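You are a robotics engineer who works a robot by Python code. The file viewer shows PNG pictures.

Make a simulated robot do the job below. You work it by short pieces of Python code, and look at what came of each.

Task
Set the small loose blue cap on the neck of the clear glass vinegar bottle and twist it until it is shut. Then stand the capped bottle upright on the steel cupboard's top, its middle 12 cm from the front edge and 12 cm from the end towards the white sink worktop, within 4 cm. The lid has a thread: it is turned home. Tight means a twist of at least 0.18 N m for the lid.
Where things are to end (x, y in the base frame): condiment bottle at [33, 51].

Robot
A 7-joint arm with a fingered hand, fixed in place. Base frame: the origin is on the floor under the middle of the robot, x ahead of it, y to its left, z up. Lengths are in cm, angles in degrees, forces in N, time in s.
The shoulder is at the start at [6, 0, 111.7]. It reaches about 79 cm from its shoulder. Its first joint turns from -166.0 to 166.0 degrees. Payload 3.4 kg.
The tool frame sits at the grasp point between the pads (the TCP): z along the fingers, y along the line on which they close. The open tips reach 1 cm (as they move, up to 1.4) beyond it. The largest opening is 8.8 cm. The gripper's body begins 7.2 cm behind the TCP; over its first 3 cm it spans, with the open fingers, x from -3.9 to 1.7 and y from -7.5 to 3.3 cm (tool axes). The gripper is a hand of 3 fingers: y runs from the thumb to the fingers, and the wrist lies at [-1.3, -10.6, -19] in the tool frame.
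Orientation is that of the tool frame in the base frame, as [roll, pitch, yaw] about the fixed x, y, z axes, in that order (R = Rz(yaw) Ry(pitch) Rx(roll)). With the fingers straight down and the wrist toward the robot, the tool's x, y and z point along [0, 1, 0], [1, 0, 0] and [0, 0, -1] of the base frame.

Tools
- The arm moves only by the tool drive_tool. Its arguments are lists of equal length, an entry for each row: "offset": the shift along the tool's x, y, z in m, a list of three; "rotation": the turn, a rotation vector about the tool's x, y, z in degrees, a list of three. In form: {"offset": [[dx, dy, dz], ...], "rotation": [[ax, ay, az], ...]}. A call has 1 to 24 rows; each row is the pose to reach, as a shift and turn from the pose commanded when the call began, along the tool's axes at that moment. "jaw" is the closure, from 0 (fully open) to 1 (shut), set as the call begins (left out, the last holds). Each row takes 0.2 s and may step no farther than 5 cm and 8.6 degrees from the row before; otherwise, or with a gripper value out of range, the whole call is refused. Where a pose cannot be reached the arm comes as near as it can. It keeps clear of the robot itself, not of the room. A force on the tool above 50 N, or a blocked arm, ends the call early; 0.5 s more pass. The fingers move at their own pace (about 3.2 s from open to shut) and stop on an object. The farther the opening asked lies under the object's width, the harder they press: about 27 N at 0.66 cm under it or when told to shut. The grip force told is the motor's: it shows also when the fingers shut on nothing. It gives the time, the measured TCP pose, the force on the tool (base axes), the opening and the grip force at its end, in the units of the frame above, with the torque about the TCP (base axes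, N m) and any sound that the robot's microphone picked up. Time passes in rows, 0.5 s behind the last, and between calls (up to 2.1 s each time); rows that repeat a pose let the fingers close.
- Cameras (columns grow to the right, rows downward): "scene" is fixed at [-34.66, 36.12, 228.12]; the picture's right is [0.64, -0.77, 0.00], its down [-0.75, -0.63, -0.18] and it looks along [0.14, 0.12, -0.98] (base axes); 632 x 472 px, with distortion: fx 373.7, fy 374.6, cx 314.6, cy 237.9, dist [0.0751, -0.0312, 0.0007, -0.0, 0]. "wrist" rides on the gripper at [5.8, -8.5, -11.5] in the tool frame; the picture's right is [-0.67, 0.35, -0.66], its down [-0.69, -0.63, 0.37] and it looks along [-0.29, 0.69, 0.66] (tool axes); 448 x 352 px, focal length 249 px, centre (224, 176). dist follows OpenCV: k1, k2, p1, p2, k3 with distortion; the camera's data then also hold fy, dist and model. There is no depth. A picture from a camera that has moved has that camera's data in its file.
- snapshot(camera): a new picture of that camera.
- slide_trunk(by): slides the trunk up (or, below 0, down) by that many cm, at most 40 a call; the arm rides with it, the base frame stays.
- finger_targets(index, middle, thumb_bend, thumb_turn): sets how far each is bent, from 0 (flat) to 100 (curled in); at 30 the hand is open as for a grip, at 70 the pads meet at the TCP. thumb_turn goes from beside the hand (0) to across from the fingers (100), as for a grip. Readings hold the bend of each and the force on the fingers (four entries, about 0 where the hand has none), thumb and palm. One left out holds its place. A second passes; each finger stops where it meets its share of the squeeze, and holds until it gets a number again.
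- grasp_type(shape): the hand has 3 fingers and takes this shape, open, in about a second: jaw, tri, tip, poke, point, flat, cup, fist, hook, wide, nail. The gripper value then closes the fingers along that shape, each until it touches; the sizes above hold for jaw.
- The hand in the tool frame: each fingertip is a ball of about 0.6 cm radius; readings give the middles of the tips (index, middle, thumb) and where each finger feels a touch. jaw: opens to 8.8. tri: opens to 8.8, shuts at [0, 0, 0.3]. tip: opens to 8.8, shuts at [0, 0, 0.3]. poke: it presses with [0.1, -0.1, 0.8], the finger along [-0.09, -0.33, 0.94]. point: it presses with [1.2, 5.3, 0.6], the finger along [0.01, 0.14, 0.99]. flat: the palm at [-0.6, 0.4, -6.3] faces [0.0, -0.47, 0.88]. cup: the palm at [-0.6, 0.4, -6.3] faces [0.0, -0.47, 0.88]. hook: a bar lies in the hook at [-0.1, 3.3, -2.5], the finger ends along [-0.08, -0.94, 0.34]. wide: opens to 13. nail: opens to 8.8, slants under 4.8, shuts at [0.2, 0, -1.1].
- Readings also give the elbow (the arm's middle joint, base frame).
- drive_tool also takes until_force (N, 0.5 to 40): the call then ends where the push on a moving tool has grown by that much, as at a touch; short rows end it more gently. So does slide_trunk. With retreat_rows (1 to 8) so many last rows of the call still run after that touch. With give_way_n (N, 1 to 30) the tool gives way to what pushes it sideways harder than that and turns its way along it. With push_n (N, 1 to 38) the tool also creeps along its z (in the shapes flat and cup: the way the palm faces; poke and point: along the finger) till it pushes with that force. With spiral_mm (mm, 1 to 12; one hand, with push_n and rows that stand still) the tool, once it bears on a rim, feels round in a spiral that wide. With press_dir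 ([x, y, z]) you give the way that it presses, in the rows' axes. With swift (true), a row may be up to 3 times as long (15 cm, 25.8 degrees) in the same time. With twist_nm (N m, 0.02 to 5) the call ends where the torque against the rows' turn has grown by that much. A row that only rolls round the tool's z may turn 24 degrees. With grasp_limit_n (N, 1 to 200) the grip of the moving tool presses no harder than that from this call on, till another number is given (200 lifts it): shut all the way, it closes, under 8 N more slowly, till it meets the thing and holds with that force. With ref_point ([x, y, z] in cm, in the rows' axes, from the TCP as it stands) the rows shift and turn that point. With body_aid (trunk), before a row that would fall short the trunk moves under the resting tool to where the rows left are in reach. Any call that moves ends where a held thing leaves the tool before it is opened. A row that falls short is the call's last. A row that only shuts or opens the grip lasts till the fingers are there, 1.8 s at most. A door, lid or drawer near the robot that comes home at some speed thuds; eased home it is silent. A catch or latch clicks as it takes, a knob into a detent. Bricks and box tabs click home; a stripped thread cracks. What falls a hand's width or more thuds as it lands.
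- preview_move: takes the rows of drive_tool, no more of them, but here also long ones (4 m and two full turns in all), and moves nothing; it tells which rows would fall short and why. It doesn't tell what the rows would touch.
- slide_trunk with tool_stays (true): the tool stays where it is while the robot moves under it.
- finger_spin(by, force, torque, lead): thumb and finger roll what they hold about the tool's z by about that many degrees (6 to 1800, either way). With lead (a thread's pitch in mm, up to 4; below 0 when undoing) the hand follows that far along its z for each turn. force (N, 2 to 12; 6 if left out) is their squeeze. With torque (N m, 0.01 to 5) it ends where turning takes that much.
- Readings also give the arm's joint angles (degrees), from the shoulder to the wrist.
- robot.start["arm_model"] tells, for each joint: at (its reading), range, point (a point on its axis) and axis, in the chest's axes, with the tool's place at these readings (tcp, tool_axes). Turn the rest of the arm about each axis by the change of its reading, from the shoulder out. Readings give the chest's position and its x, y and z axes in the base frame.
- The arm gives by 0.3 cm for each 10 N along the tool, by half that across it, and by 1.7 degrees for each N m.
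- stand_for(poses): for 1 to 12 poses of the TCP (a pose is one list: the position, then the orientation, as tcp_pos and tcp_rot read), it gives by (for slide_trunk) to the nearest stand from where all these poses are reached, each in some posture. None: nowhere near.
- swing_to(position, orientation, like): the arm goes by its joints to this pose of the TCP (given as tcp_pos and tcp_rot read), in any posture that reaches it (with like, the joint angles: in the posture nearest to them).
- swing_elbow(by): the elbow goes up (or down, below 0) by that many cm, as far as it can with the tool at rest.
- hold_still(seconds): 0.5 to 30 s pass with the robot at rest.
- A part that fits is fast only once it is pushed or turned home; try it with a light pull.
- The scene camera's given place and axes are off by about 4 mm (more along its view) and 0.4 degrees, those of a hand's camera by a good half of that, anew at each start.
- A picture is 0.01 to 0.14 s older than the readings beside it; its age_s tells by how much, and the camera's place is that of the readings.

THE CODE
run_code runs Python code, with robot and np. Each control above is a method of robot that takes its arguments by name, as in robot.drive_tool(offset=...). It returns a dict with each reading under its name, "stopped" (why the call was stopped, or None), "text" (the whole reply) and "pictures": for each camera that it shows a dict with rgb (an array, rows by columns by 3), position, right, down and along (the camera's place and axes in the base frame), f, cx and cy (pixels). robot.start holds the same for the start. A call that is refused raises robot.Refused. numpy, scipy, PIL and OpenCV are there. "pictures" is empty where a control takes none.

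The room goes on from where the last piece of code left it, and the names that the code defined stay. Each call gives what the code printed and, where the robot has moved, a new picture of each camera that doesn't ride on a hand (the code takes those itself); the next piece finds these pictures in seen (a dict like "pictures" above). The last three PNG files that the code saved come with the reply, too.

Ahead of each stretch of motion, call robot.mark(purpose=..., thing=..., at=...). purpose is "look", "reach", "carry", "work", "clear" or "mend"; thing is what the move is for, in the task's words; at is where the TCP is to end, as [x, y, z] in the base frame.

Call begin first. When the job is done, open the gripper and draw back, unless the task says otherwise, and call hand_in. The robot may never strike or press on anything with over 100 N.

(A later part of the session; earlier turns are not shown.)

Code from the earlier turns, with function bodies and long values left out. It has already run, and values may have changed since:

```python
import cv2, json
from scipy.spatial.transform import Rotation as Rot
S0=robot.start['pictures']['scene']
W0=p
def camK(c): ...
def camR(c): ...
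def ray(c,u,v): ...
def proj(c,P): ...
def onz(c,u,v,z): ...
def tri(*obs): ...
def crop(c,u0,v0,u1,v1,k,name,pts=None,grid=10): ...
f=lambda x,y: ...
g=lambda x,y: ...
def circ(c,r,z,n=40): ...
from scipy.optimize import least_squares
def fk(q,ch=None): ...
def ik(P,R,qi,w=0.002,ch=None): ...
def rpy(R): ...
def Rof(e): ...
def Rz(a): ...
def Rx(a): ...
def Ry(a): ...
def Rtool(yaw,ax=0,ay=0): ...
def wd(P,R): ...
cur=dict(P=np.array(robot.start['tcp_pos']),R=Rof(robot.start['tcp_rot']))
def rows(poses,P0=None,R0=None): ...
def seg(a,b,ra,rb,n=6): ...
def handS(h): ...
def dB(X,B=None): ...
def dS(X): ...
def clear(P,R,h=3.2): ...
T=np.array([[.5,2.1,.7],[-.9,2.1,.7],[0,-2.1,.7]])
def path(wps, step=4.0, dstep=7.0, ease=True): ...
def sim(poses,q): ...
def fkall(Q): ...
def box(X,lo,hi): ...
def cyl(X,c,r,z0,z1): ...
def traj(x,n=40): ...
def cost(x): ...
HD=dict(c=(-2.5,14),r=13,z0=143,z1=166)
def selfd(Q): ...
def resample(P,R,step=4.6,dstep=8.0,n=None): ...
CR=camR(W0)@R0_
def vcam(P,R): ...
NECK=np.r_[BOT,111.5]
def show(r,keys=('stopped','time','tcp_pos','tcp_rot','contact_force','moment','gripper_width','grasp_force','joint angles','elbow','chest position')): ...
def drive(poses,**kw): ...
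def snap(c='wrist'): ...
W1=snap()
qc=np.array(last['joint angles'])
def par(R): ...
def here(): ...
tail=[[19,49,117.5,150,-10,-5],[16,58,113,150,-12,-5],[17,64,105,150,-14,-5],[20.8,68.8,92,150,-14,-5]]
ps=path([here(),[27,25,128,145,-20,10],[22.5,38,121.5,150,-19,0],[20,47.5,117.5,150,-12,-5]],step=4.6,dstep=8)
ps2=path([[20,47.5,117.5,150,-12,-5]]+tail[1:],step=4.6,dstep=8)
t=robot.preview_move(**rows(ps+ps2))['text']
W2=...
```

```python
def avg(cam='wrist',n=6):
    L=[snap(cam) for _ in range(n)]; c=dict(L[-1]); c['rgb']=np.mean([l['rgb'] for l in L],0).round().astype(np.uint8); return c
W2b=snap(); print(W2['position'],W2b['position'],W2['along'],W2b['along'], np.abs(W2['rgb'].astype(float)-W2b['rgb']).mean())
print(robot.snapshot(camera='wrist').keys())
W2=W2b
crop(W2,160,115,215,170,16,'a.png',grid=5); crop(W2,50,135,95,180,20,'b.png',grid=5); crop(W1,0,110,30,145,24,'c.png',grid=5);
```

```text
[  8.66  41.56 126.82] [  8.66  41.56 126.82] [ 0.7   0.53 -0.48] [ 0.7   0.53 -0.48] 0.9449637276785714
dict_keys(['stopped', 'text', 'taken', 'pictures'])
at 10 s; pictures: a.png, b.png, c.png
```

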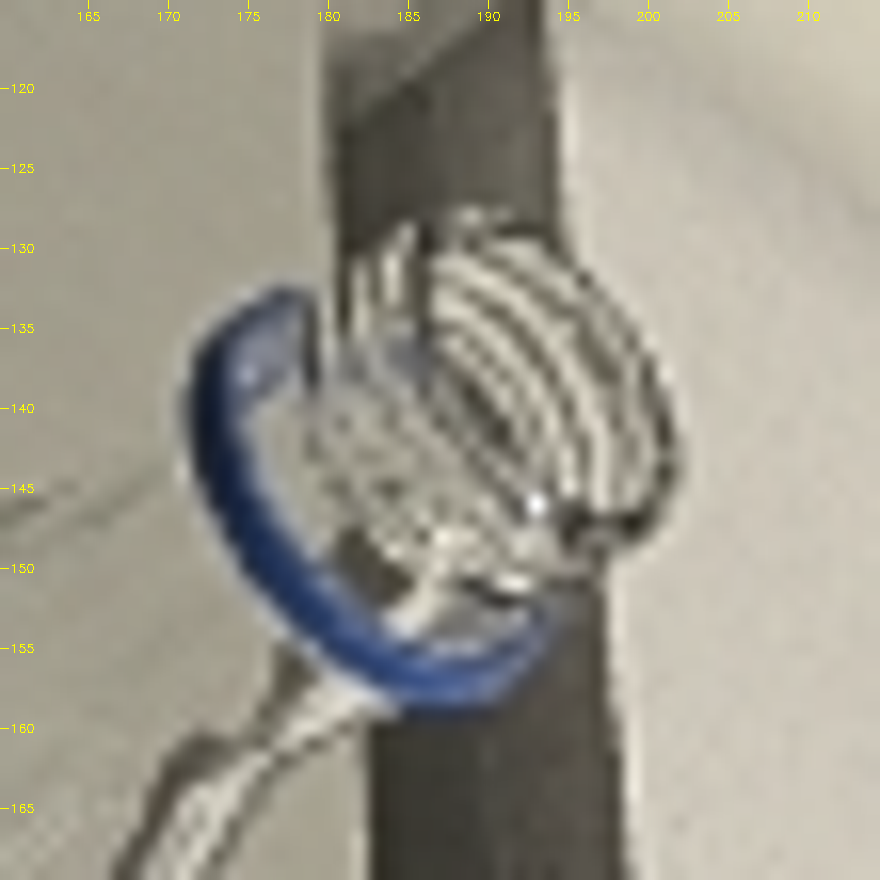

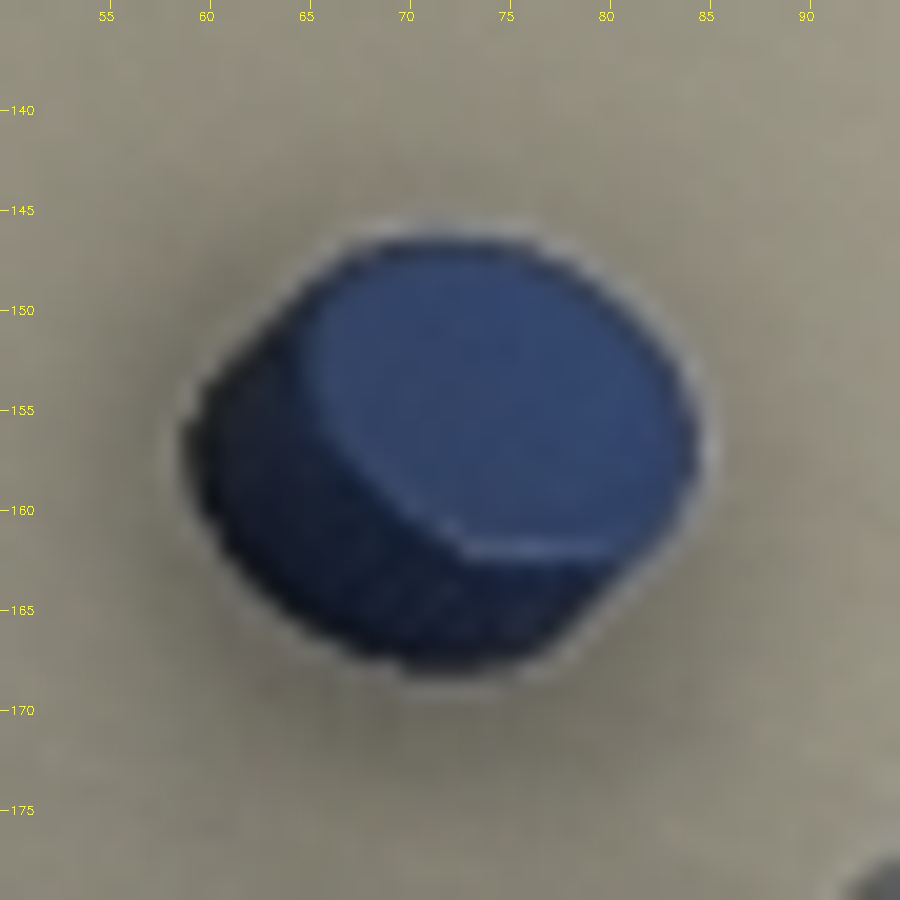

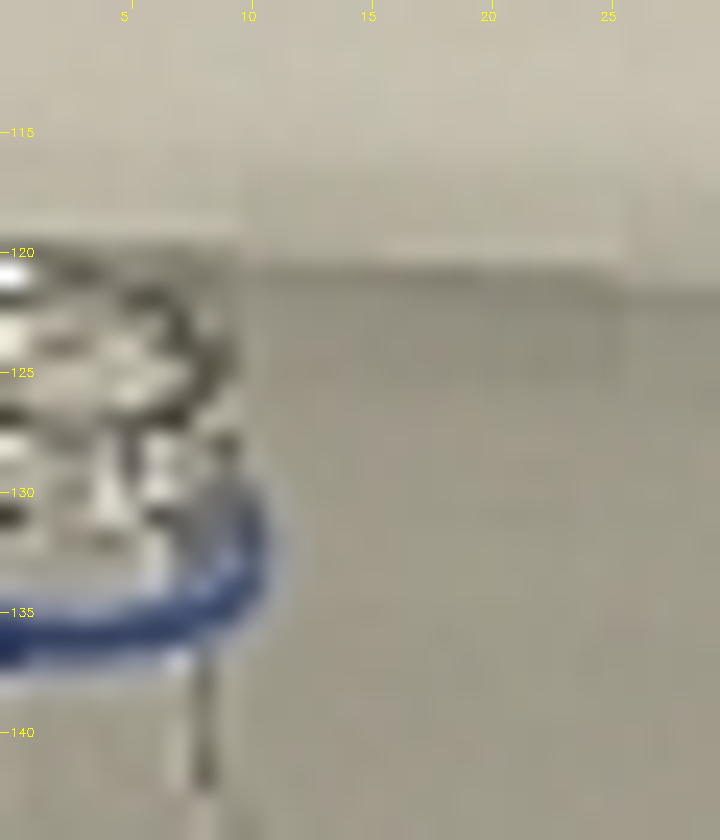

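```python
from scipy.spatial import ConvexHull
def sdist(c,pts3,uv):
    h=ConvexHull(proj(c,pts3)); return (np.array(uv)@h.equations[:,:2].T+h.equations[:,2]).max(1)
def cylp(x,y,z0,z1,r,n=72): return np.r_[circ((x,y),r,z0,n),circ((x,y),r,z1,n)]
def contour(c,u0,v0,u1,v1,fn,k=8):
    im=cv2.resize(c['rgb'][v0:v1,u0:u1].astype(np.float32),None,fx=k,fy=k,interpolation=cv2.INTER_CUBIC)
    m=fn(im).astype(np.uint8)
    cs,_=cv2.findContours(m,cv2.RETR_EXTERNAL,cv2.CHAIN_APPROX_NONE); cc=max(cs,key=cv2.contourArea)[:,0][::6]
    cc=cc[(cc[:,0]>k)&(cc[:,1]>k)&(cc[:,0]<m.shape[1]-k)&(cc[:,1]<m.shape[0]-k)]
    return (cc+.5)/k-.5+[u0,v0]
lum=lambda im: im@np.array([.3,.59,.11])
capobs=[(W2,contour(W2,50,135,95,180,lambda im:lum(im)<85)),(S0,contour(S0,333,133,350,151,lambda im:lum(im)<85)),(W0,contour(W0,0,0,30,14,lambda im:lum(im)<80))]
def fitcap(obs,x0=[20.8,68.8,90,1.6,1.6],zfix=None):
    def res(x):
        z=x[2] if zfix is None else zfix
        return np.concatenate([sdist(c,cylp(x[0],x[1],z,z+x[3],x[4]),uv) for c,uv in obs])
    r_=least_squares(res,x0,diff_step=1e-4); return r_.x,np.sqrt(np.mean(r_.fun**2))
print(fitcap(capobs)); print(fitcap(capobs[:1],zfix=90)); print(fitcap(capobs[::2]))
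def px(u0,v0,k,L): return np.array(L)/k-.5+[u0,v0]
ring2=px(160,115,16,[(290,285),(250,298),(210,330),(188,380),(186,440),(205,510),(245,585),(300,650),(370,693),(440,710),(500,700),(535,668),(552,630)])
top2=px(160,115,16,[(470,208),(540,228),(600,280),(650,350),(678,430),(675,490),(645,540)])
ring1=px(0,110,24,[(262,500),(270,550),(262,600),(220,635),(150,657),(70,667),(10,667)])
top1=px(0,110,24,[(70,258),(150,280),(205,315),(232,360)])
def res(x): return np.r_[sdist(W2,cylp(x[0],x[1],x[2]-.3,x[2],x[3]),ring2),sdist(W1,cylp(x[0],x[1],x[2]-.3,x[2],x[3]),ring1),sdist(W2,cylp(x[0],x[1],x[4]-1,x[4],x[5]),top2),sdist(W1,cylp(x[0],x[1],x[4]-1,x[4],x[5]),top1)]
r_=least_squares(res,[25,60,111,1.6,112.5,1.3],diff_step=1e-4);print(r_.x,r_.fun)
crop(W2,55,120,210,240,7,'a.png',pts=proj(W2,np.r_[circ(r_.x,3.3,90.2),circ(r_.x,r_.x[3],r_.x[2]),circ(r_.x,r_.x[5],r_.x[4])]));
```

```text
(array([20.29, 68.32, 89.95,  1.36,  1.65]), np.float64(0.9480174914640406))
(array([   20.16,    68.21, -1638.01,     1.65,     1.52]), np.float64(0.18545356378358455))
(array([20.03, 67.83, 90.4 ,  1.67,  1.54]), np.float64(0.6929450485306723))
[ 24.06  59.73 111.7    1.6  113.33   1.28] [-0.03 -0.14 -0.19 -0.19  0.1   0.33  0.53  0.64  0.23 -0.06  0.37  0.07
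  0.    0.62 -0.16 -0.43 -0.59 -0.62 -0.55 -0.51 -0.33 -0.08 -0.09 -0.11
 -0.37 -0.74 -0.04  0.77  0.89  0.75  0.49]
at 10 s; pictures: a.png
```

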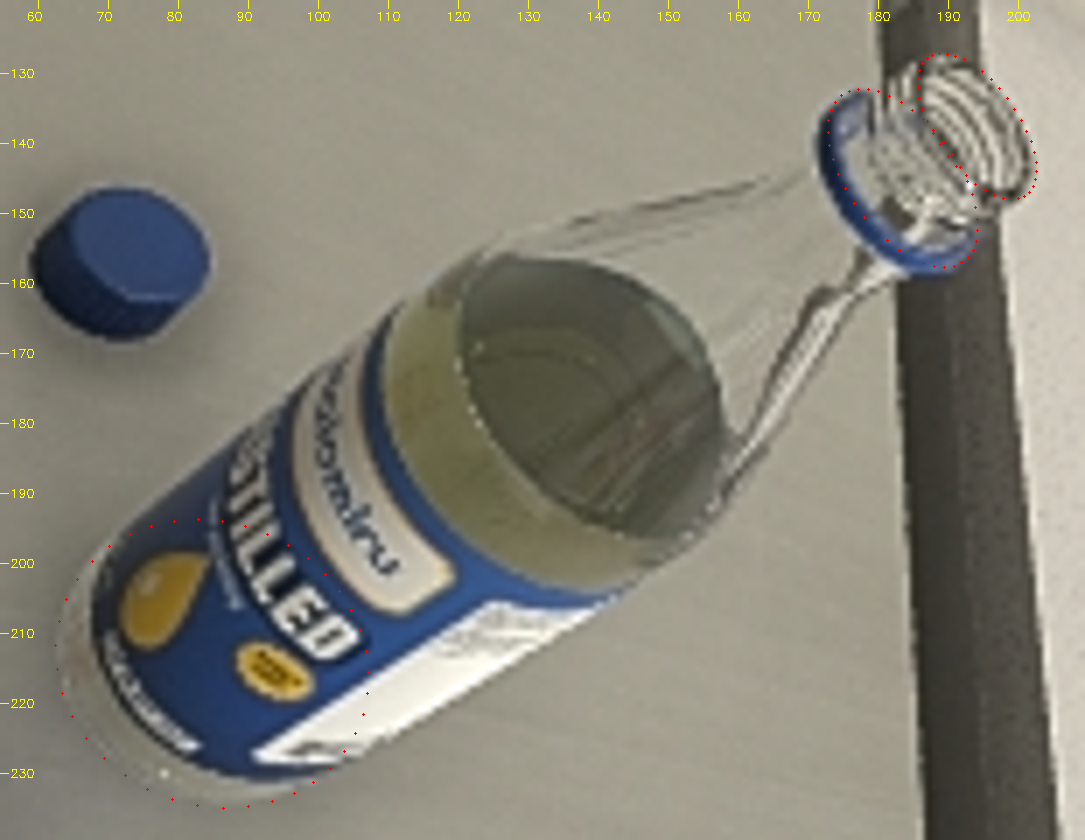

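```python
ZT=90.1; BOT=np.array([24.1,59.75]); CAP=np.array([20.15,68.15]); NECK=np.r_[BOT,113.3]
def dB(X,B=None):
    B=BOT if B is None else B
    r=np.linalg.norm(X[:,:2]-B,axis=1); z=X[:,2]-ZT
    pr=np.array([(3.3,zz) for zz in np.arange(0,15.1,.5)]+[(3.3-1.7*t,15+6*t) for t in np.linspace(0,1,12)]+[(1.6,zz) for zz in np.arange(21.3,23.4,.5)])
    return np.min(np.hypot(np.maximum(r[:,None]-pr[:,0],0),z[:,None]-pr[:,1]),axis=1)
for off in (0,1.0,1.5,2.0):
    out=[]
    for yaw in range(130,200,2):
      for ax in range(-16,6,1):
        for ay in range(-30,11,2):
            R=Rtool(yaw,ax,ay); P=np.r_[CAP,ZT+.9]-R@np.array([-.15,off,.7])
            if not 56.2<wd(P,R)<56.7: continue
            hz=(T@R.T)[:,2]; cb,cs=clear(P,R,h=2.2+off+.6)
            if cb>1.4 and cs>1.5: out.append((np.ptp(hz),yaw,ax,ay,wd(P,R),cb,cs))
    out.sort(); print(off); print(np.array(out[:6]))
```

```text
0
[[  0.87 164.    -9.   -14.    56.69   1.48   2.  ]
 [  0.9  166.    -9.   -16.    56.61   1.67   1.59]
 [  0.9  144.   -12.    -2.    56.62   1.48   4.58]
 [  0.91 160.   -10.   -12.    56.67   1.58   2.48]
 [  0.92 154.   -11.    -8.    56.61   1.53   3.28]
 [  0.93 148.   -12.    -4.    56.48   1.51   3.97]]
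1.0
[[  0.61 168.    -5.   -16.    56.62   1.41   1.64]
 [  0.65 148.    -8.    -4.    56.64   1.5    4.27]
 [  0.66 164.    -6.   -14.    56.6    1.52   2.07]
 [  0.66 140.    -9.     0.    56.65   1.44   5.09]
 [  0.67 158.    -7.   -10.    56.6    1.48   2.9 ]
 [  0.68 152.    -8.    -6.    56.49   1.48   3.64]]
1.5
[[  0.53 152.    -6.    -6.    56.59   1.5    3.85]
 [  0.54 166.    -4.   -16.    56.63   1.71   1.86]
 [  0.54 168.    -4.   -16.    56.43   1.43   1.64]
 [  0.54 144.    -7.    -2.    56.61   1.49   4.84]
 [  0.55 160.    -5.   -12.    56.68   1.66   2.72]
 [  0.56 154.    -6.    -8.    56.62   1.66   3.52]]
2.0
[[  0.39 168.    -2.   -16.    56.56   1.44   1.94]
 [  0.41 162.    -3.   -12.    56.61   1.4    2.72]
 [  0.43 148.    -5.    -4.    56.58   1.51   4.46]
 [  0.43 168.    -2.   -18.    56.63   1.89   1.68]
 [  0.44 164.    -3.   -14.    56.54   1.57   2.31]
 [  0.44 140.    -6.     0.    56.58   1.45   5.18]]
at 10 s; pictures: none, as the robot has not moved
```

```python
Rg=Rtool(152,-6,-6); Pg=np.r_[CAP,ZT+.9]-Rg@np.array([-.15,1.5,.7]); print(Pg)
wps=[here(),[16.8,53,117,146,-10,-5],[15,59.5,112,148,-9,-6],[16,64,104,152,-8,-6],[18.3,66.2,97,152,-6.5,-6],[*Pg,152,-6,-6]]
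ps=path(wps,step=2,ease=False)
for P,R in ps: print(P,round(wd(P,R),1),np.round(clear(P,R,5),1),proj(vcam(P,R),[NECK,np.r_[CAP,91]]).round().tolist())
print(robot.preview_move(**rows(ps))['text'])
```

```text
[19.22 66.87 91.52]
[ 18.94  49.17 117.53] 43.8 [ 6.2 20.6] [[202.0, 153.0], [75.0, 167.0]]
[ 17.93  50.86 117.45] 45.5 [ 5.5 19.6] [[210.0, 166.0], [79.0, 176.0]]
[ 17.    52.58 117.13] 47.1 [ 4.7 18.6] [[220.0, 180.0], [85.0, 184.0]]
[ 16.25  54.28 116.46] 48.4 [ 3.9 17.5] [[233.0, 193.0], [91.0, 192.0]]
[ 15.7   55.89 115.47] 49.5 [ 3.4 16.2] [[247.0, 205.0], [98.0, 199.0]]
[ 15.31  57.4  114.24] 50.4 [ 3.4 14.8] [[263.0, 218.0], [105.0, 206.0]]
[ 15.07  58.78 112.85] 51.2 [ 3.9 13.4] [[282.0, 230.0], [111.0, 212.0]]
[ 14.97  60.03 111.32] 51.8 [ 4.5 11.9] [[303.0, 241.0], [118.0, 217.0]]
[ 15.    61.14 109.69] 52.3 [ 5.  10.4] [[327.0, 253.0], [126.0, 222.0]]
[ 15.15  62.13 107.99] 52.7 [5.2 9. ] [[355.0, 263.0], [132.0, 226.0]]
[ 15.44  63.01 106.24] 53.1 [4.7 7.7] [[387.0, 274.0], [139.0, 229.0]]
[ 15.86  63.8  104.48] 53.6 [4.6 6.7] [[427.0, 285.0], [146.0, 231.0]]
[ 16.41  64.51 102.72] 54.1 [4.1 6.2] [[477.0, 296.0], [151.0, 231.0]]
[ 17.03  65.15 100.95] 54.6 [3.4 6.2] [[541.0, 309.0], [157.0, 231.0]]
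[17.66 65.7  99.16] 55.2 [2.8 6.6] [[629.0, 325.0], [163.0, 230.0]]
[18.22 66.14 97.31] 55.6 [2.1 7. ] [[757.0, 344.0], [171.0, 227.0]]
[18.65 66.46 95.41] 56.0 [1.8 7. ] [[950.0, 366.0], [183.0, 224.0]]
[18.96 66.69 93.47] 56.3 [1.6 5.3] [[1265.0, 396.0], [197.0, 219.0]]
[19.22 66.87 91.52] 56.6 [1.5 3.9] [[1873.0, 449.0], [214.0, 213.0]]
every row is in reach
fingertips at the last pose, as now bent (base frame): [[21.2, 71.4, 92.1], [22.5, 70.9, 92.1], [17.0, 62.5, 91.2]]
at 10 s; pictures: scene
```

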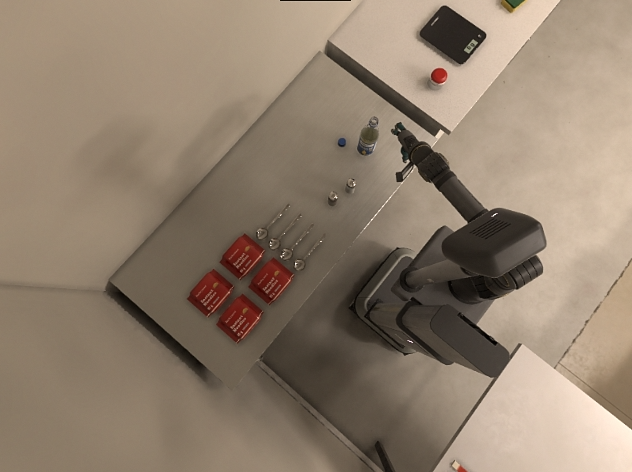

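```python
robot.mark(purpose='reach',thing='small blue cap',at=Pg.round(1).tolist())
ps=path([here(),[16.6,53,116.3,148,-10,-5],[14.9,59.3,111.5,149,-9,-6],[16.5,64.6,102.3,152,-7.5,-6]],step=3,dstep=6)
ps2=path([[16.5,64.6,102.3,152,-7.5,-6],[18.3,66.2,97,152,-6.5,-6],[*Pg,152,-6,-6]],step=2)
t=robot.preview_move(**rows(ps+ps2))['text']; print(len(ps),t, min(clear(P,R,5)[0] for P,R in ps))
if t.startswith('every'):
    r=drive(ps); show(r)
    W3=snap(); crop(W3,0,0,448,352,2,'b.png',grid=50,pts=proj(W3,np.r_[circ(CAP,1.53,ZT+1.65),circ(BOT,3.25,ZT)]));
    S3=snap('scene'); crop(S3,310,100,430,220,8,'a.png');
```

```text
10 every row is in reach
fingertips at the last pose, as now bent (base frame): [[21.2, 71.4, 92.1], [22.5, 70.9, 92.1], [17.0, 62.5, 91.2]] 3.295601797530743
{'stopped': None, 'time': 13.2, 'tcp_pos': [16.54, 64.62, 102.5], 'tcp_rot': [172.1, 5.8, 151.0], 'contact_force': [-0.2, -0.4, 1.0], 'moment': [-0.01, 0.02, 0.01], 'gripper_width': 8.75, 'grasp_force': 0.0, 'joint angles': [-96.5, 53.6, -22.1, 53.6, -9.7, 36.1, 31.7], 'elbow': [4.59, 23.06, 124.59], 'chest position': [-0.1, 0.17, 111.54]}
at 13 s; pictures: scene, b.png, a.png
```

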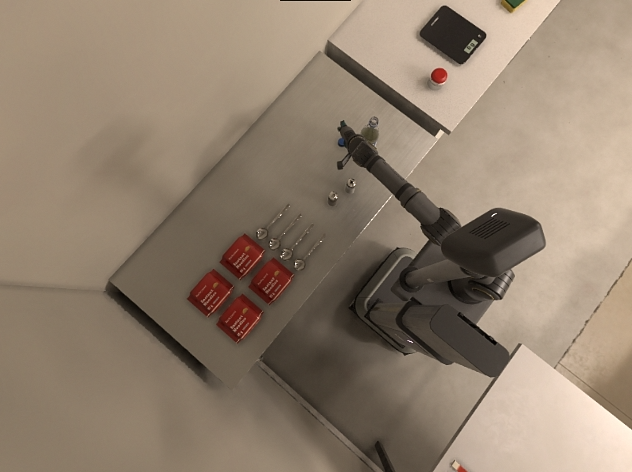

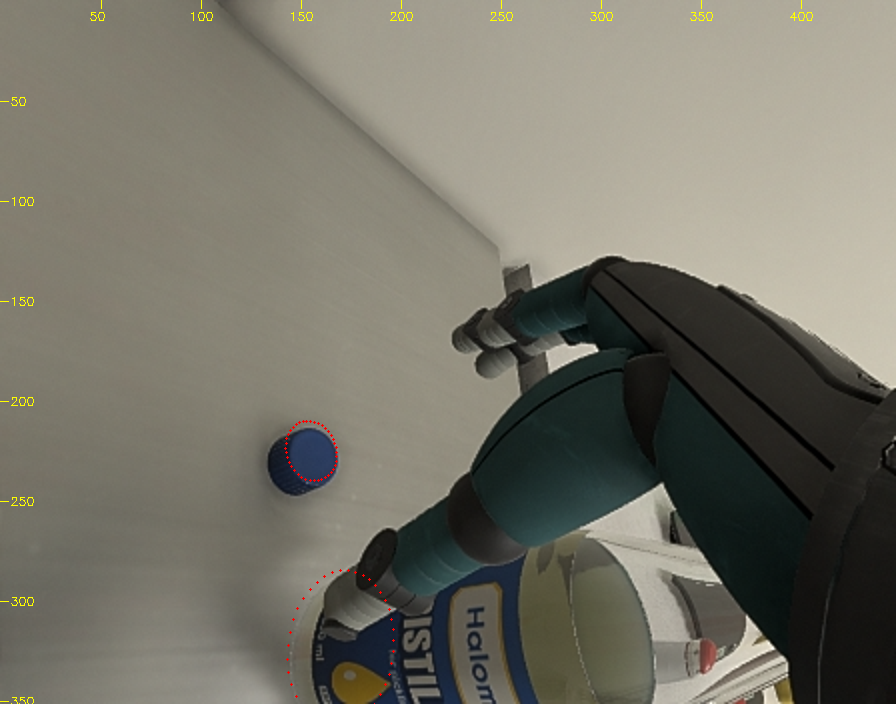

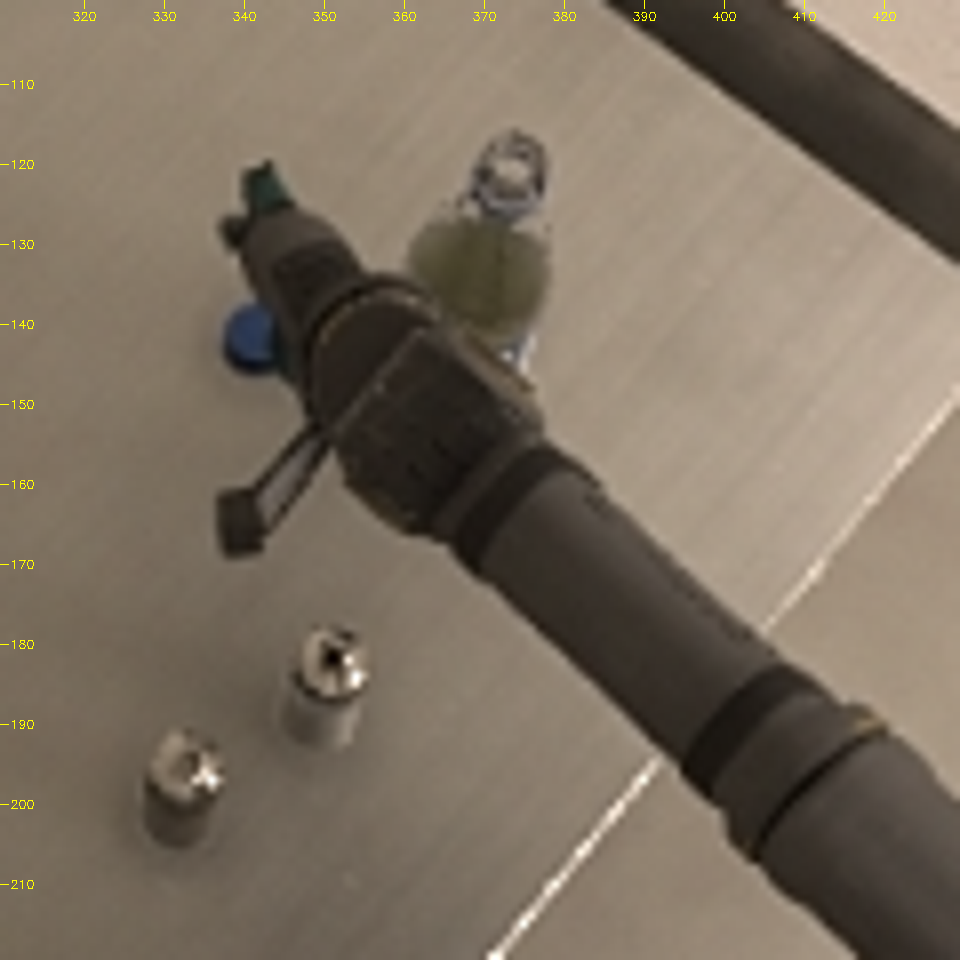

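```python
uv3=contour(W3,125,205,178,255,lambda im:(im[...,2]-im[...,0]>12)|(lum(im)<75))
print(fitcap([capobs[0],(W3,uv3)]), fitcap([(W3,uv3)],zfix=90.1), fitcap([(W3,uv3)],zfix=90.5))
Pm,Rm=np.array(last['tcp_pos']),Rof(last['tcp_rot'])
print(Rm.T@(W3['position']-Pm), camR(W3)@Rm, rpy(cur['R']))
np.set_printoptions(precision=3)
print(camR(W3)@Rm, CR)
tips=np.array(last['fingertips'])
TC=dict(position=np.array([5.8,-8.5,-11.5]),right=CR[0],down=CR[1],along=CR[2],f=248.9,cx=224,cy=176)
print(proj(TC,tips))
def sph(c,r,n=24):
    d=c-TC['position'];d/=np.linalg.norm(d);a=np.cross(d,[0,0,1]);a/=np.linalg.norm(a);b=np.cross(d,a);t=np.linspace(0,2*np.pi,n)
    return c+r*(np.outer(np.cos(t),a)+np.outer(np.sin(t),b))
pp_=proj(TC,np.concatenate([sph(t_,.6) for t_ in tips]+[tips]))
crop(W2,215,145,270,200,16,'a.png',grid=5,pts=pp_); crop(W2,150,270,205,325,16,'b.png',grid=5,pts=pp_); crop(W3,125,205,178,255,16,'c.png',grid=5,pts=uv3);
```

```text
(array([19.87, 67.61, 90.66,  1.63,  1.48]), np.float64(0.4115473812869058)) (array([  20.21,   67.81, 1818.  ,    1.68,    1.51]), np.float64(0.20901273683301366)) (array([ 19.95,  67.65, 205.21,   1.65,   1.49]), np.float64(0.20901273216340346))
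[  5.58  -8.5  -11.4 ] [[-0.67  0.35 -0.66]
 [-0.69 -0.63  0.36]
 [-0.29  0.69  0.66]] [172.46   5.95 151.21]
[[-0.67   0.35  -0.655]
 [-0.685 -0.631  0.363]
 [-0.287  0.692  0.662]] [[-0.67   0.348 -0.655]
 [-0.685 -0.629  0.367]
 [-0.284  0.695  0.66 ]]
[[231.469 168.828]
 [242.157 181.124]
 [171.978 302.105]]
at 13 s; pictures: a.png, b.png, c.png
```

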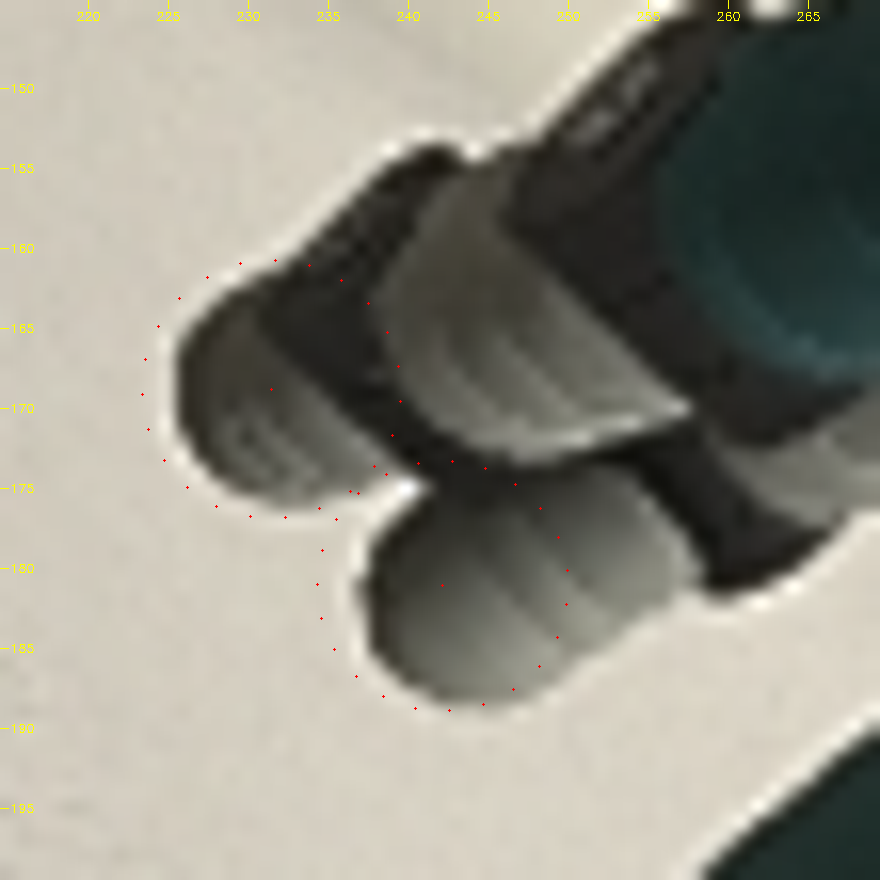

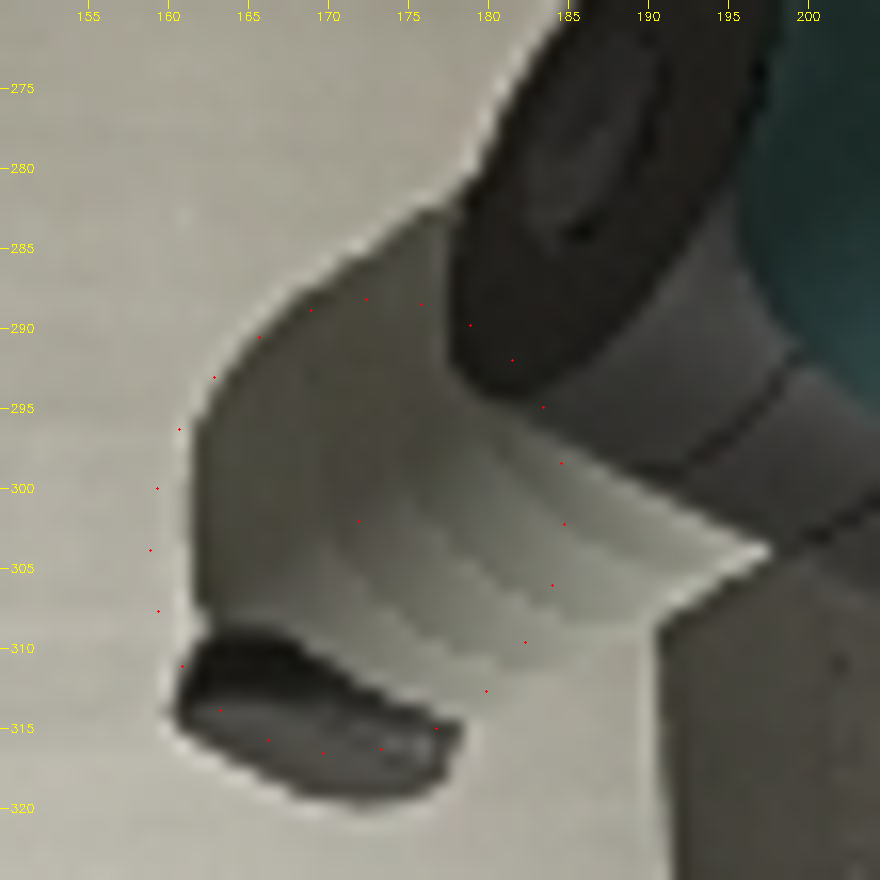

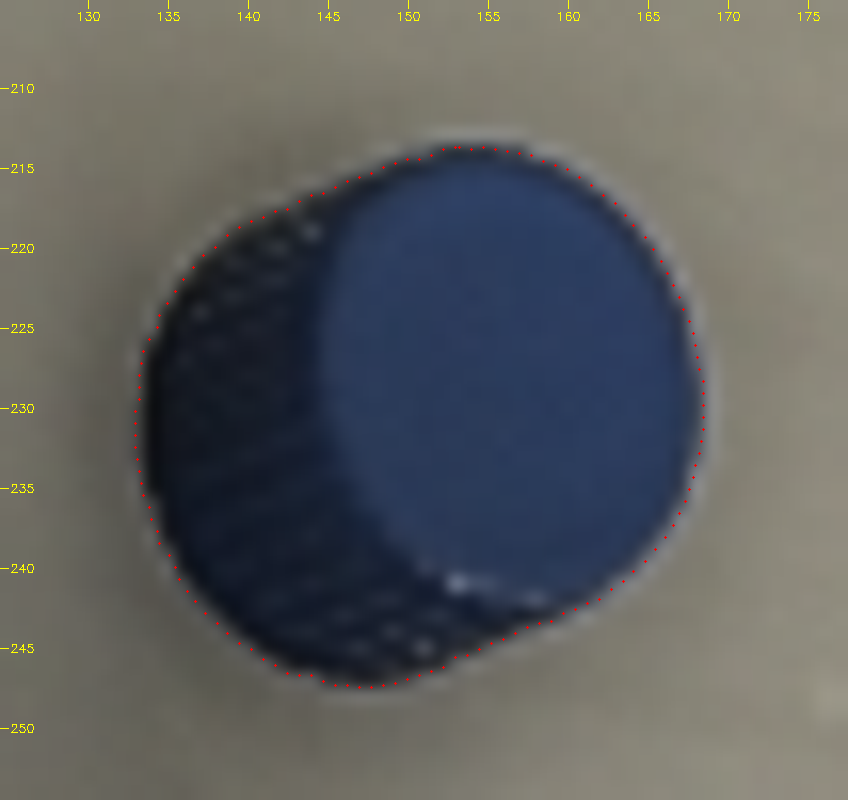

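```python
np.set_printoptions(precision=2)
CP=np.array([5.8,-8.5,-11.5])
U_,_,Vt=np.linalg.svd((CR+camR(W3)@Rm+camR(W2)@Rof([168.0,4.8,148.9])+camR(W1)@Rof([161.7,-22.2,131.3]))/4); CR=U_@Vt
def tcp_from(c):
    U_,_,Vt=np.linalg.svd(camR(c).T@CR); R=U_@Vt; return c['position']-R@CP,R
for c in (W0,W1,W2,W3): P,R=tcp_from(c); print(P,rpy(R))
CAP=np.array([20.13,67.78]); ZT=90.2
Rg=Rtool(152,-5,-7); Pg=np.r_[CAP,ZT+.9]-Rg@np.array([-.15,1.5,.7]); print(Pg,wd(Pg,Rg),clear(Pg,Rg,4.4))
ps=path([here(),[18.2,65.9,97.5,152,-6,-7],[Pg[0]-.1,Pg[1]-.05,Pg[2]+2.2,152,-5,-7]],step=1.8)
t=robot.preview_move(**rows(ps+[(Pg,Rg)]))['text']; print(len(ps),t, min(clear(P,R,4.4)[0] for P,R in ps))
if t.startswith('every'):
    r=drive(ps,jaw=0.14); show(r); print(r['fingertips'],r['bend'])
    W4=snap(); crop(W4,0,0,448,352,2,'b.png',grid=50,pts=proj(W4,np.r_[circ(CAP,1.5,ZT+1.65),circ(BOT,3.25,ZT)]));
    S4=snap('scene'); crop(S4,310,100,430,220,8,'a.png'); print(tcp_from(W4)[0],cur['P'])
```

```text
[ -9.53  26.49 122.84] [179.92  -0.06  90.13]
[ 28.66  12.69 136.  ] [161.59 -22.27 131.24]
[ 19.81  47.34 117.85] [168.06   4.87 148.99]
[ 16.75  64.47 102.41] [172.25   5.86 150.92]
[19.19 66.52 91.64] 56.63521120233463 (np.float64(1.5125424007822117), np.float64(3.9469102164253096))
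7 every row is in reach
fingertips at the last pose, as now bent (base frame): [[21.2, 71.1, 92.1], [22.5, 70.5, 92.2], [17.0, 62.1, 91.4]] 1.574126994817683
{'stopped': None, 'time': 15.3, 'tcp_pos': [19.15, 66.41, 94.13], 'tcp_rot': [174.7, 6.9, 151.2], 'contact_force': [0.2, 0.0, -0.1], 'moment': [-0.03, 0.0, 0.02], 'gripper_width': 7.55, 'grasp_force': 0.1, 'joint angles': [-89.9, 70.1, -19.3, 37.5, -8.3, 37.3, 30.3], 'elbow': [7.08, 25.73, 117.31], 'chest position': [-0.09, 0.18, 111.54]}
[[0.55, 4.38, 0.35], [-0.94, 4.39, 0.26], [0.02, -4.44, 0.19]] [36.0, 35.0, 36.0, 98.0]
[19.08 66.34 94.29] [19.09 66.47 93.84]
at 15 s; pictures: scene, b.png, a.png
```

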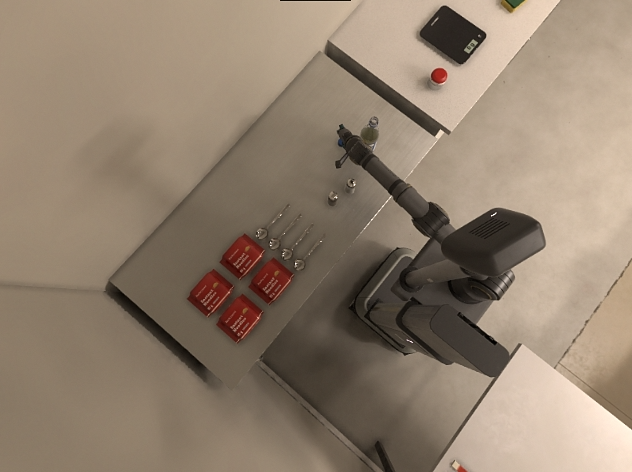

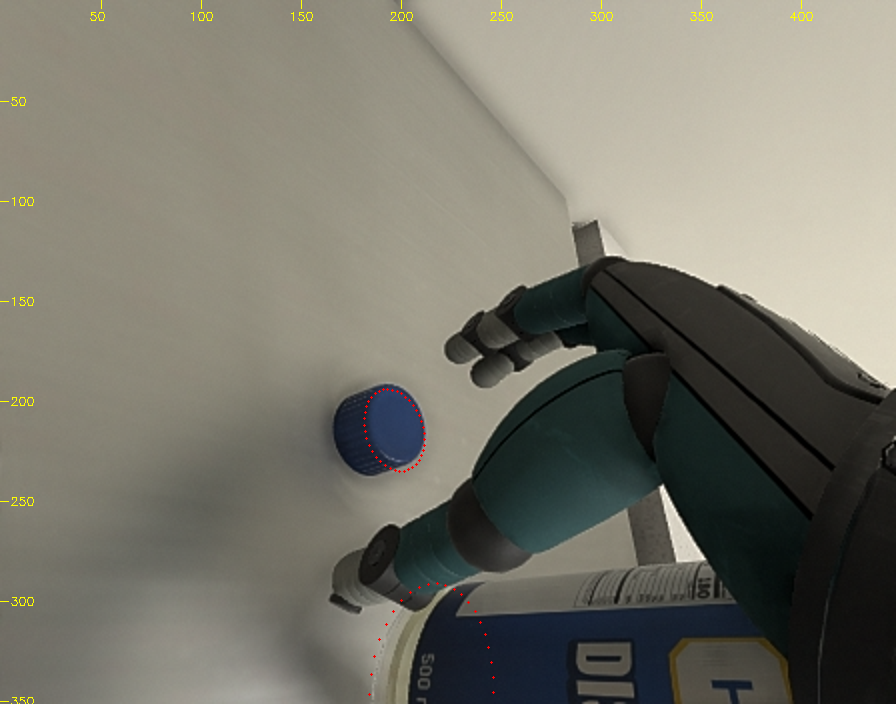

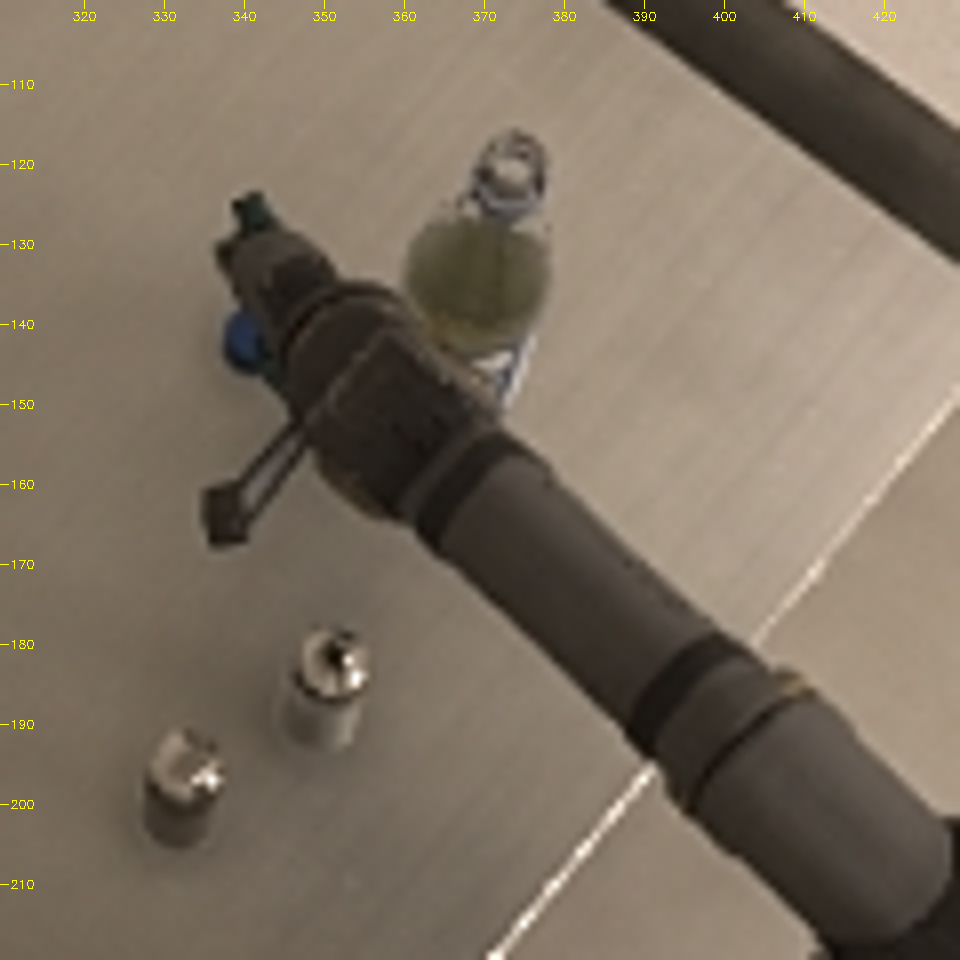

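```python
BIAS=np.array([.05,-.11,.27])
def fuse(c,pos,rot,cmd=None):
    P1,R1=tcp_from(c); Ps=[P1,np.array(pos)]+([np.array(cmd)+BIAS]*2 if cmd is not None else [])
    P=np.mean(Ps,0); R=Rot.from_matrix([R1,Rof(rot)]).mean().as_matrix()
    v=vcam(P,R); v['rgb']=c['rgb']; v['P']=P; v['R']=R; return v
F1=fuse(W1,[28.85,12.69,135.96],[161.7,-22.2,131.3]); F2=fuse(W2,[19.81,47.38,117.72],[168.0,4.8,148.9],[20,47.5,117.5]); F3=fuse(W3,[16.54,64.62,102.5],[172.1,5.8,151.0],[16.5,64.6,102.3]); F4=fuse(W4,last['tcp_pos'],last['tcp_rot'],cur['P'])
blue=lambda im:(im[...,2]-im[...,0]>18)|(lum(im)<60)
uv4=contour(W4,158,184,220,244,blue)
for o in ([(F2,capobs[0][1]),(F3,uv3),(F4,uv4)],[(F3,uv3),(F4,uv4)]): print(fitcap(o))
print(fitcap([(F4,uv4)],zfix=90.0),fitcap([(F4,uv4)],zfix=90.3))
print(fk(np.array(last['joint angles']),np.array(last['chest position']))[0],F4['P'])
crop(W4,158,184,220,244,14,'c.png',grid=5,pts=uv4);
```

```text
(array([20.17, 68.02, 90.03,  1.7 ,  1.51]), np.float64(0.5363161853778038))
(array([20.16, 68.01, 90.03,  1.7 ,  1.51]), np.float64(0.4783548762529235))
(array([ 20.18,  68.04, 435.6 ,   1.72,   1.5 ]), np.float64(0.3141578585373359)) (array([  19.93,   67.9 , 1357.2 ,    1.68,    1.47]), np.float64(0.3141578593660486))
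[19.36 66.37 94.2 ] [19.13 66.37 94.16]
at 15 s; pictures: c.png
```

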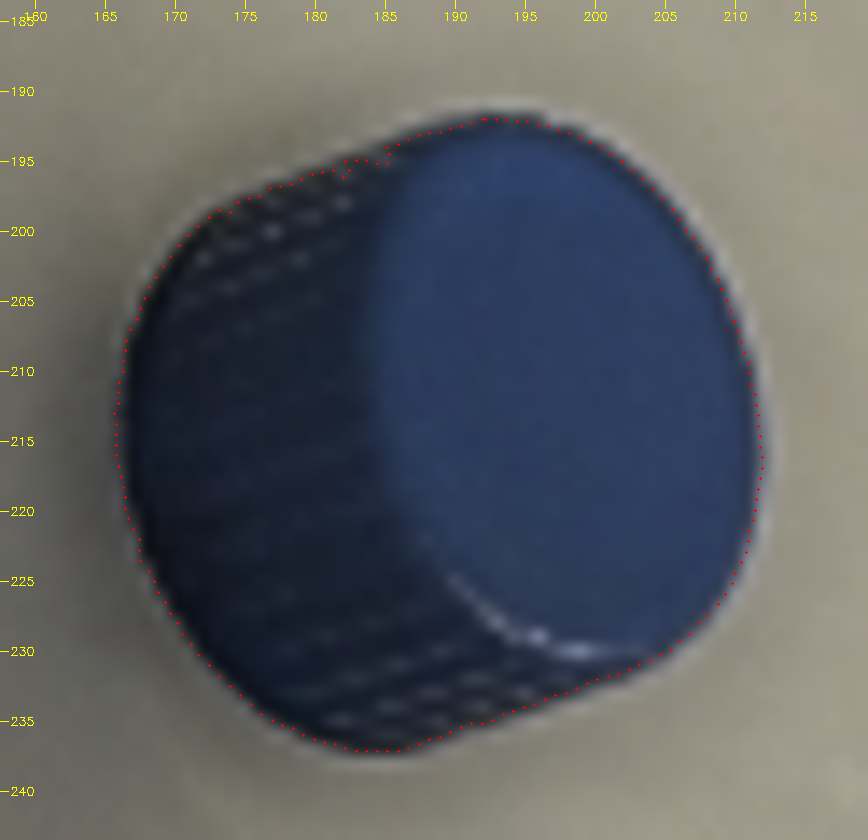

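```python
ZT=90.02; CAP=np.array([20.17,68.03])
Pa=np.r_[CAP,ZT+1.05]-Rg@np.array([-.2,1.7,.5]); print(Pa,wd(Pa,Rg),clear(Pa,Rg,4.4))
Pa[2]=91.42; Pc=Pa-BIAS
P0=cur['P']
ps=[(P0+(Pc-P0)*s_,Rg) for s_ in (.25,.55,.8,.95,1)]
print(robot.preview_move(**rows(ps))['text'])
r=drive(ps,until_force=3); show(r)
if r['stopped'] is None:
    r=drive([(Pc,Rg)]*2,jaw=1.0,grasp_limit_n=14); print(r['text'])
W5=snap(); crop(W5,130,130,330,330,5,'b.png',grid=20);
```

```text
[19.13 66.62 91.39] 56.73815166997697 (np.float64(1.6198682126025998), np.float64(3.8294027610106394))
every row is in reach
fingertips at the last pose, as now bent (base frame): [[20.9, 70.8, 91.5], [22.1, 70.2, 91.6], [17.2, 62.9, 90.8]]
{'stopped': None, 'time': 17.2, 'tcp_pos': [19.26, 66.6, 91.35], 'tcp_rot': [174.7, 6.9, 151.2], 'contact_force': [0.8, 0.0, 0.3], 'moment': [0.0, 0.02, -0.02], 'gripper_width': 7.55, 'grasp_force': 0.1, 'joint angles': [-89.3, 74.8, -19.4, 33.8, -8.5, 36.5, 31.6], 'elbow': [7.46, 25.87, 115.15], 'chest position': [-0.09, 0.18, 111.54]}
time: 20.0
tcp_pos: [19.25, 66.59, 91.35]
tcp_rot: [174.7, 6.9, 151.2]
contact_force: [-0.1, -0.1, -0.4]
mean force: [-0.23, 0.09, -0.01]
moment: [-0.02, 0.0, 0.02]
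gripper_width: 2.48
grasp_force: 14.0
shape: jaw
bend: [61.0, 61.0, 56.0, 100.0]
finger forces: [7.7, 4.2, 0.1, 0.0, 12.4, 0.1]
fingertips: [[0.6, 1.56, 0.27], [-0.93, 1.55, 0.26], [-0.02, -1.99, 0.24]]
touch: [[0.32, 1.3, 0.35], [-0.77, 1.29, 0.16], [0.07, -1.78, 0.15]]
joint angles: [-89.3, 74.8, -19.4, 33.8, -8.5, 36.5, 31.6]
elbow: [7.46, 25.87, 115.15]
joints allow a turn about the tool's z of: [10.0, -30.0]
trunk travel left (down, up): [-59.0, 0.0]
chest position: [-0.09, 0.18, 111.54]
chest axes: [[1.0, 0.0, 0.0008], [0.0, 1.0, -0.0017], [-0.0008, 0.0017, 1.0]]
at 20 s; pictures: scene, b.png
```

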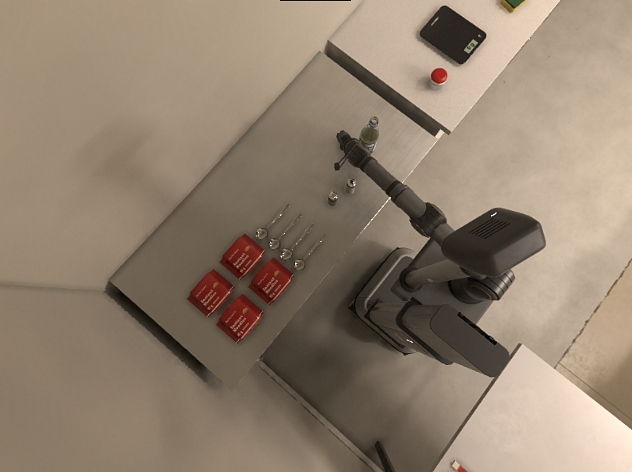

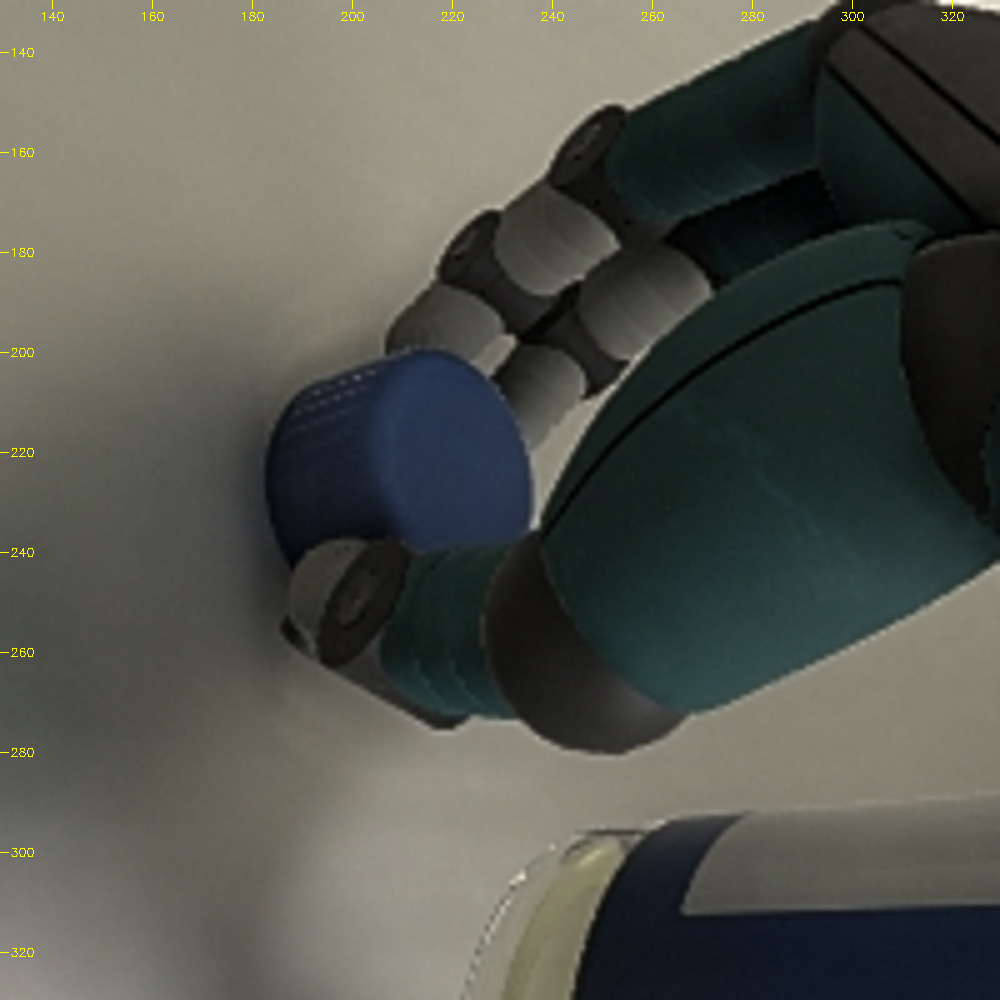

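```python
TC=vcam(np.zeros(3),np.eye(3))
def cappts(x,r=1.505,h=1.71,rt=1.42,ch=.1):
    # x: centre of the cap (tool frame), tilt of its up axis about tool x,y (deg)
    Rc=Rx(x[3])@Ry(x[4])
    L=np.r_[circ((0,0),r,h/2,72),circ((0,0),r,-h/2+ch,72),circ((0,0),rt,-h/2,72)]
    return L@Rc.T+x[:3]
# refine cap shape from the free view
def res(x):
    Rc=F4['R'].T@Rof([180,0,152]); e=Rot.from_matrix(Rc).as_euler('XYZ',degrees=True)
    c=F4['R'].T@(np.array([x[0],x[1],ZT+x[3]/2])-F4['P'])
    return sdist(TC,cappts(np.r_[c,e[:2]],*x[2:]),uv4)
r_=least_squares(res,[20.17,68.03,1.5,1.7,1.4,.15],diff_step=1e-4); print(r_.x,np.std(r_.fun)); CS=r_.x[2:]
r2=least_squares(lambda x:sdist(TC,cappts(x,*CS),uv4),[0,1.5,3,5,7],diff_step=1e-4,x_scale=[1,1,1,10,10]); print('free fit on table',r2.x,np.std(r2.fun),Rot.from_matrix(F4['R'].T@Rof([180,0,152])).as_euler('XYZ',degrees=True))
crop(W5,175,190,245,255,14,'b.png',grid=5,pts=proj(TC,cappts(np.array([-.1,-.2,.5,5.2,7]),*CS)));
```

```text
[20.21 68.06  1.54  1.72  1.45  1.55] 0.16535345743956864
free fit on table [0.26 1.71 3.46 4.55 6.89] 0.1606182548745549 [ 5.26  6.91 -0.78]
at 20 s; pictures: b.png
```

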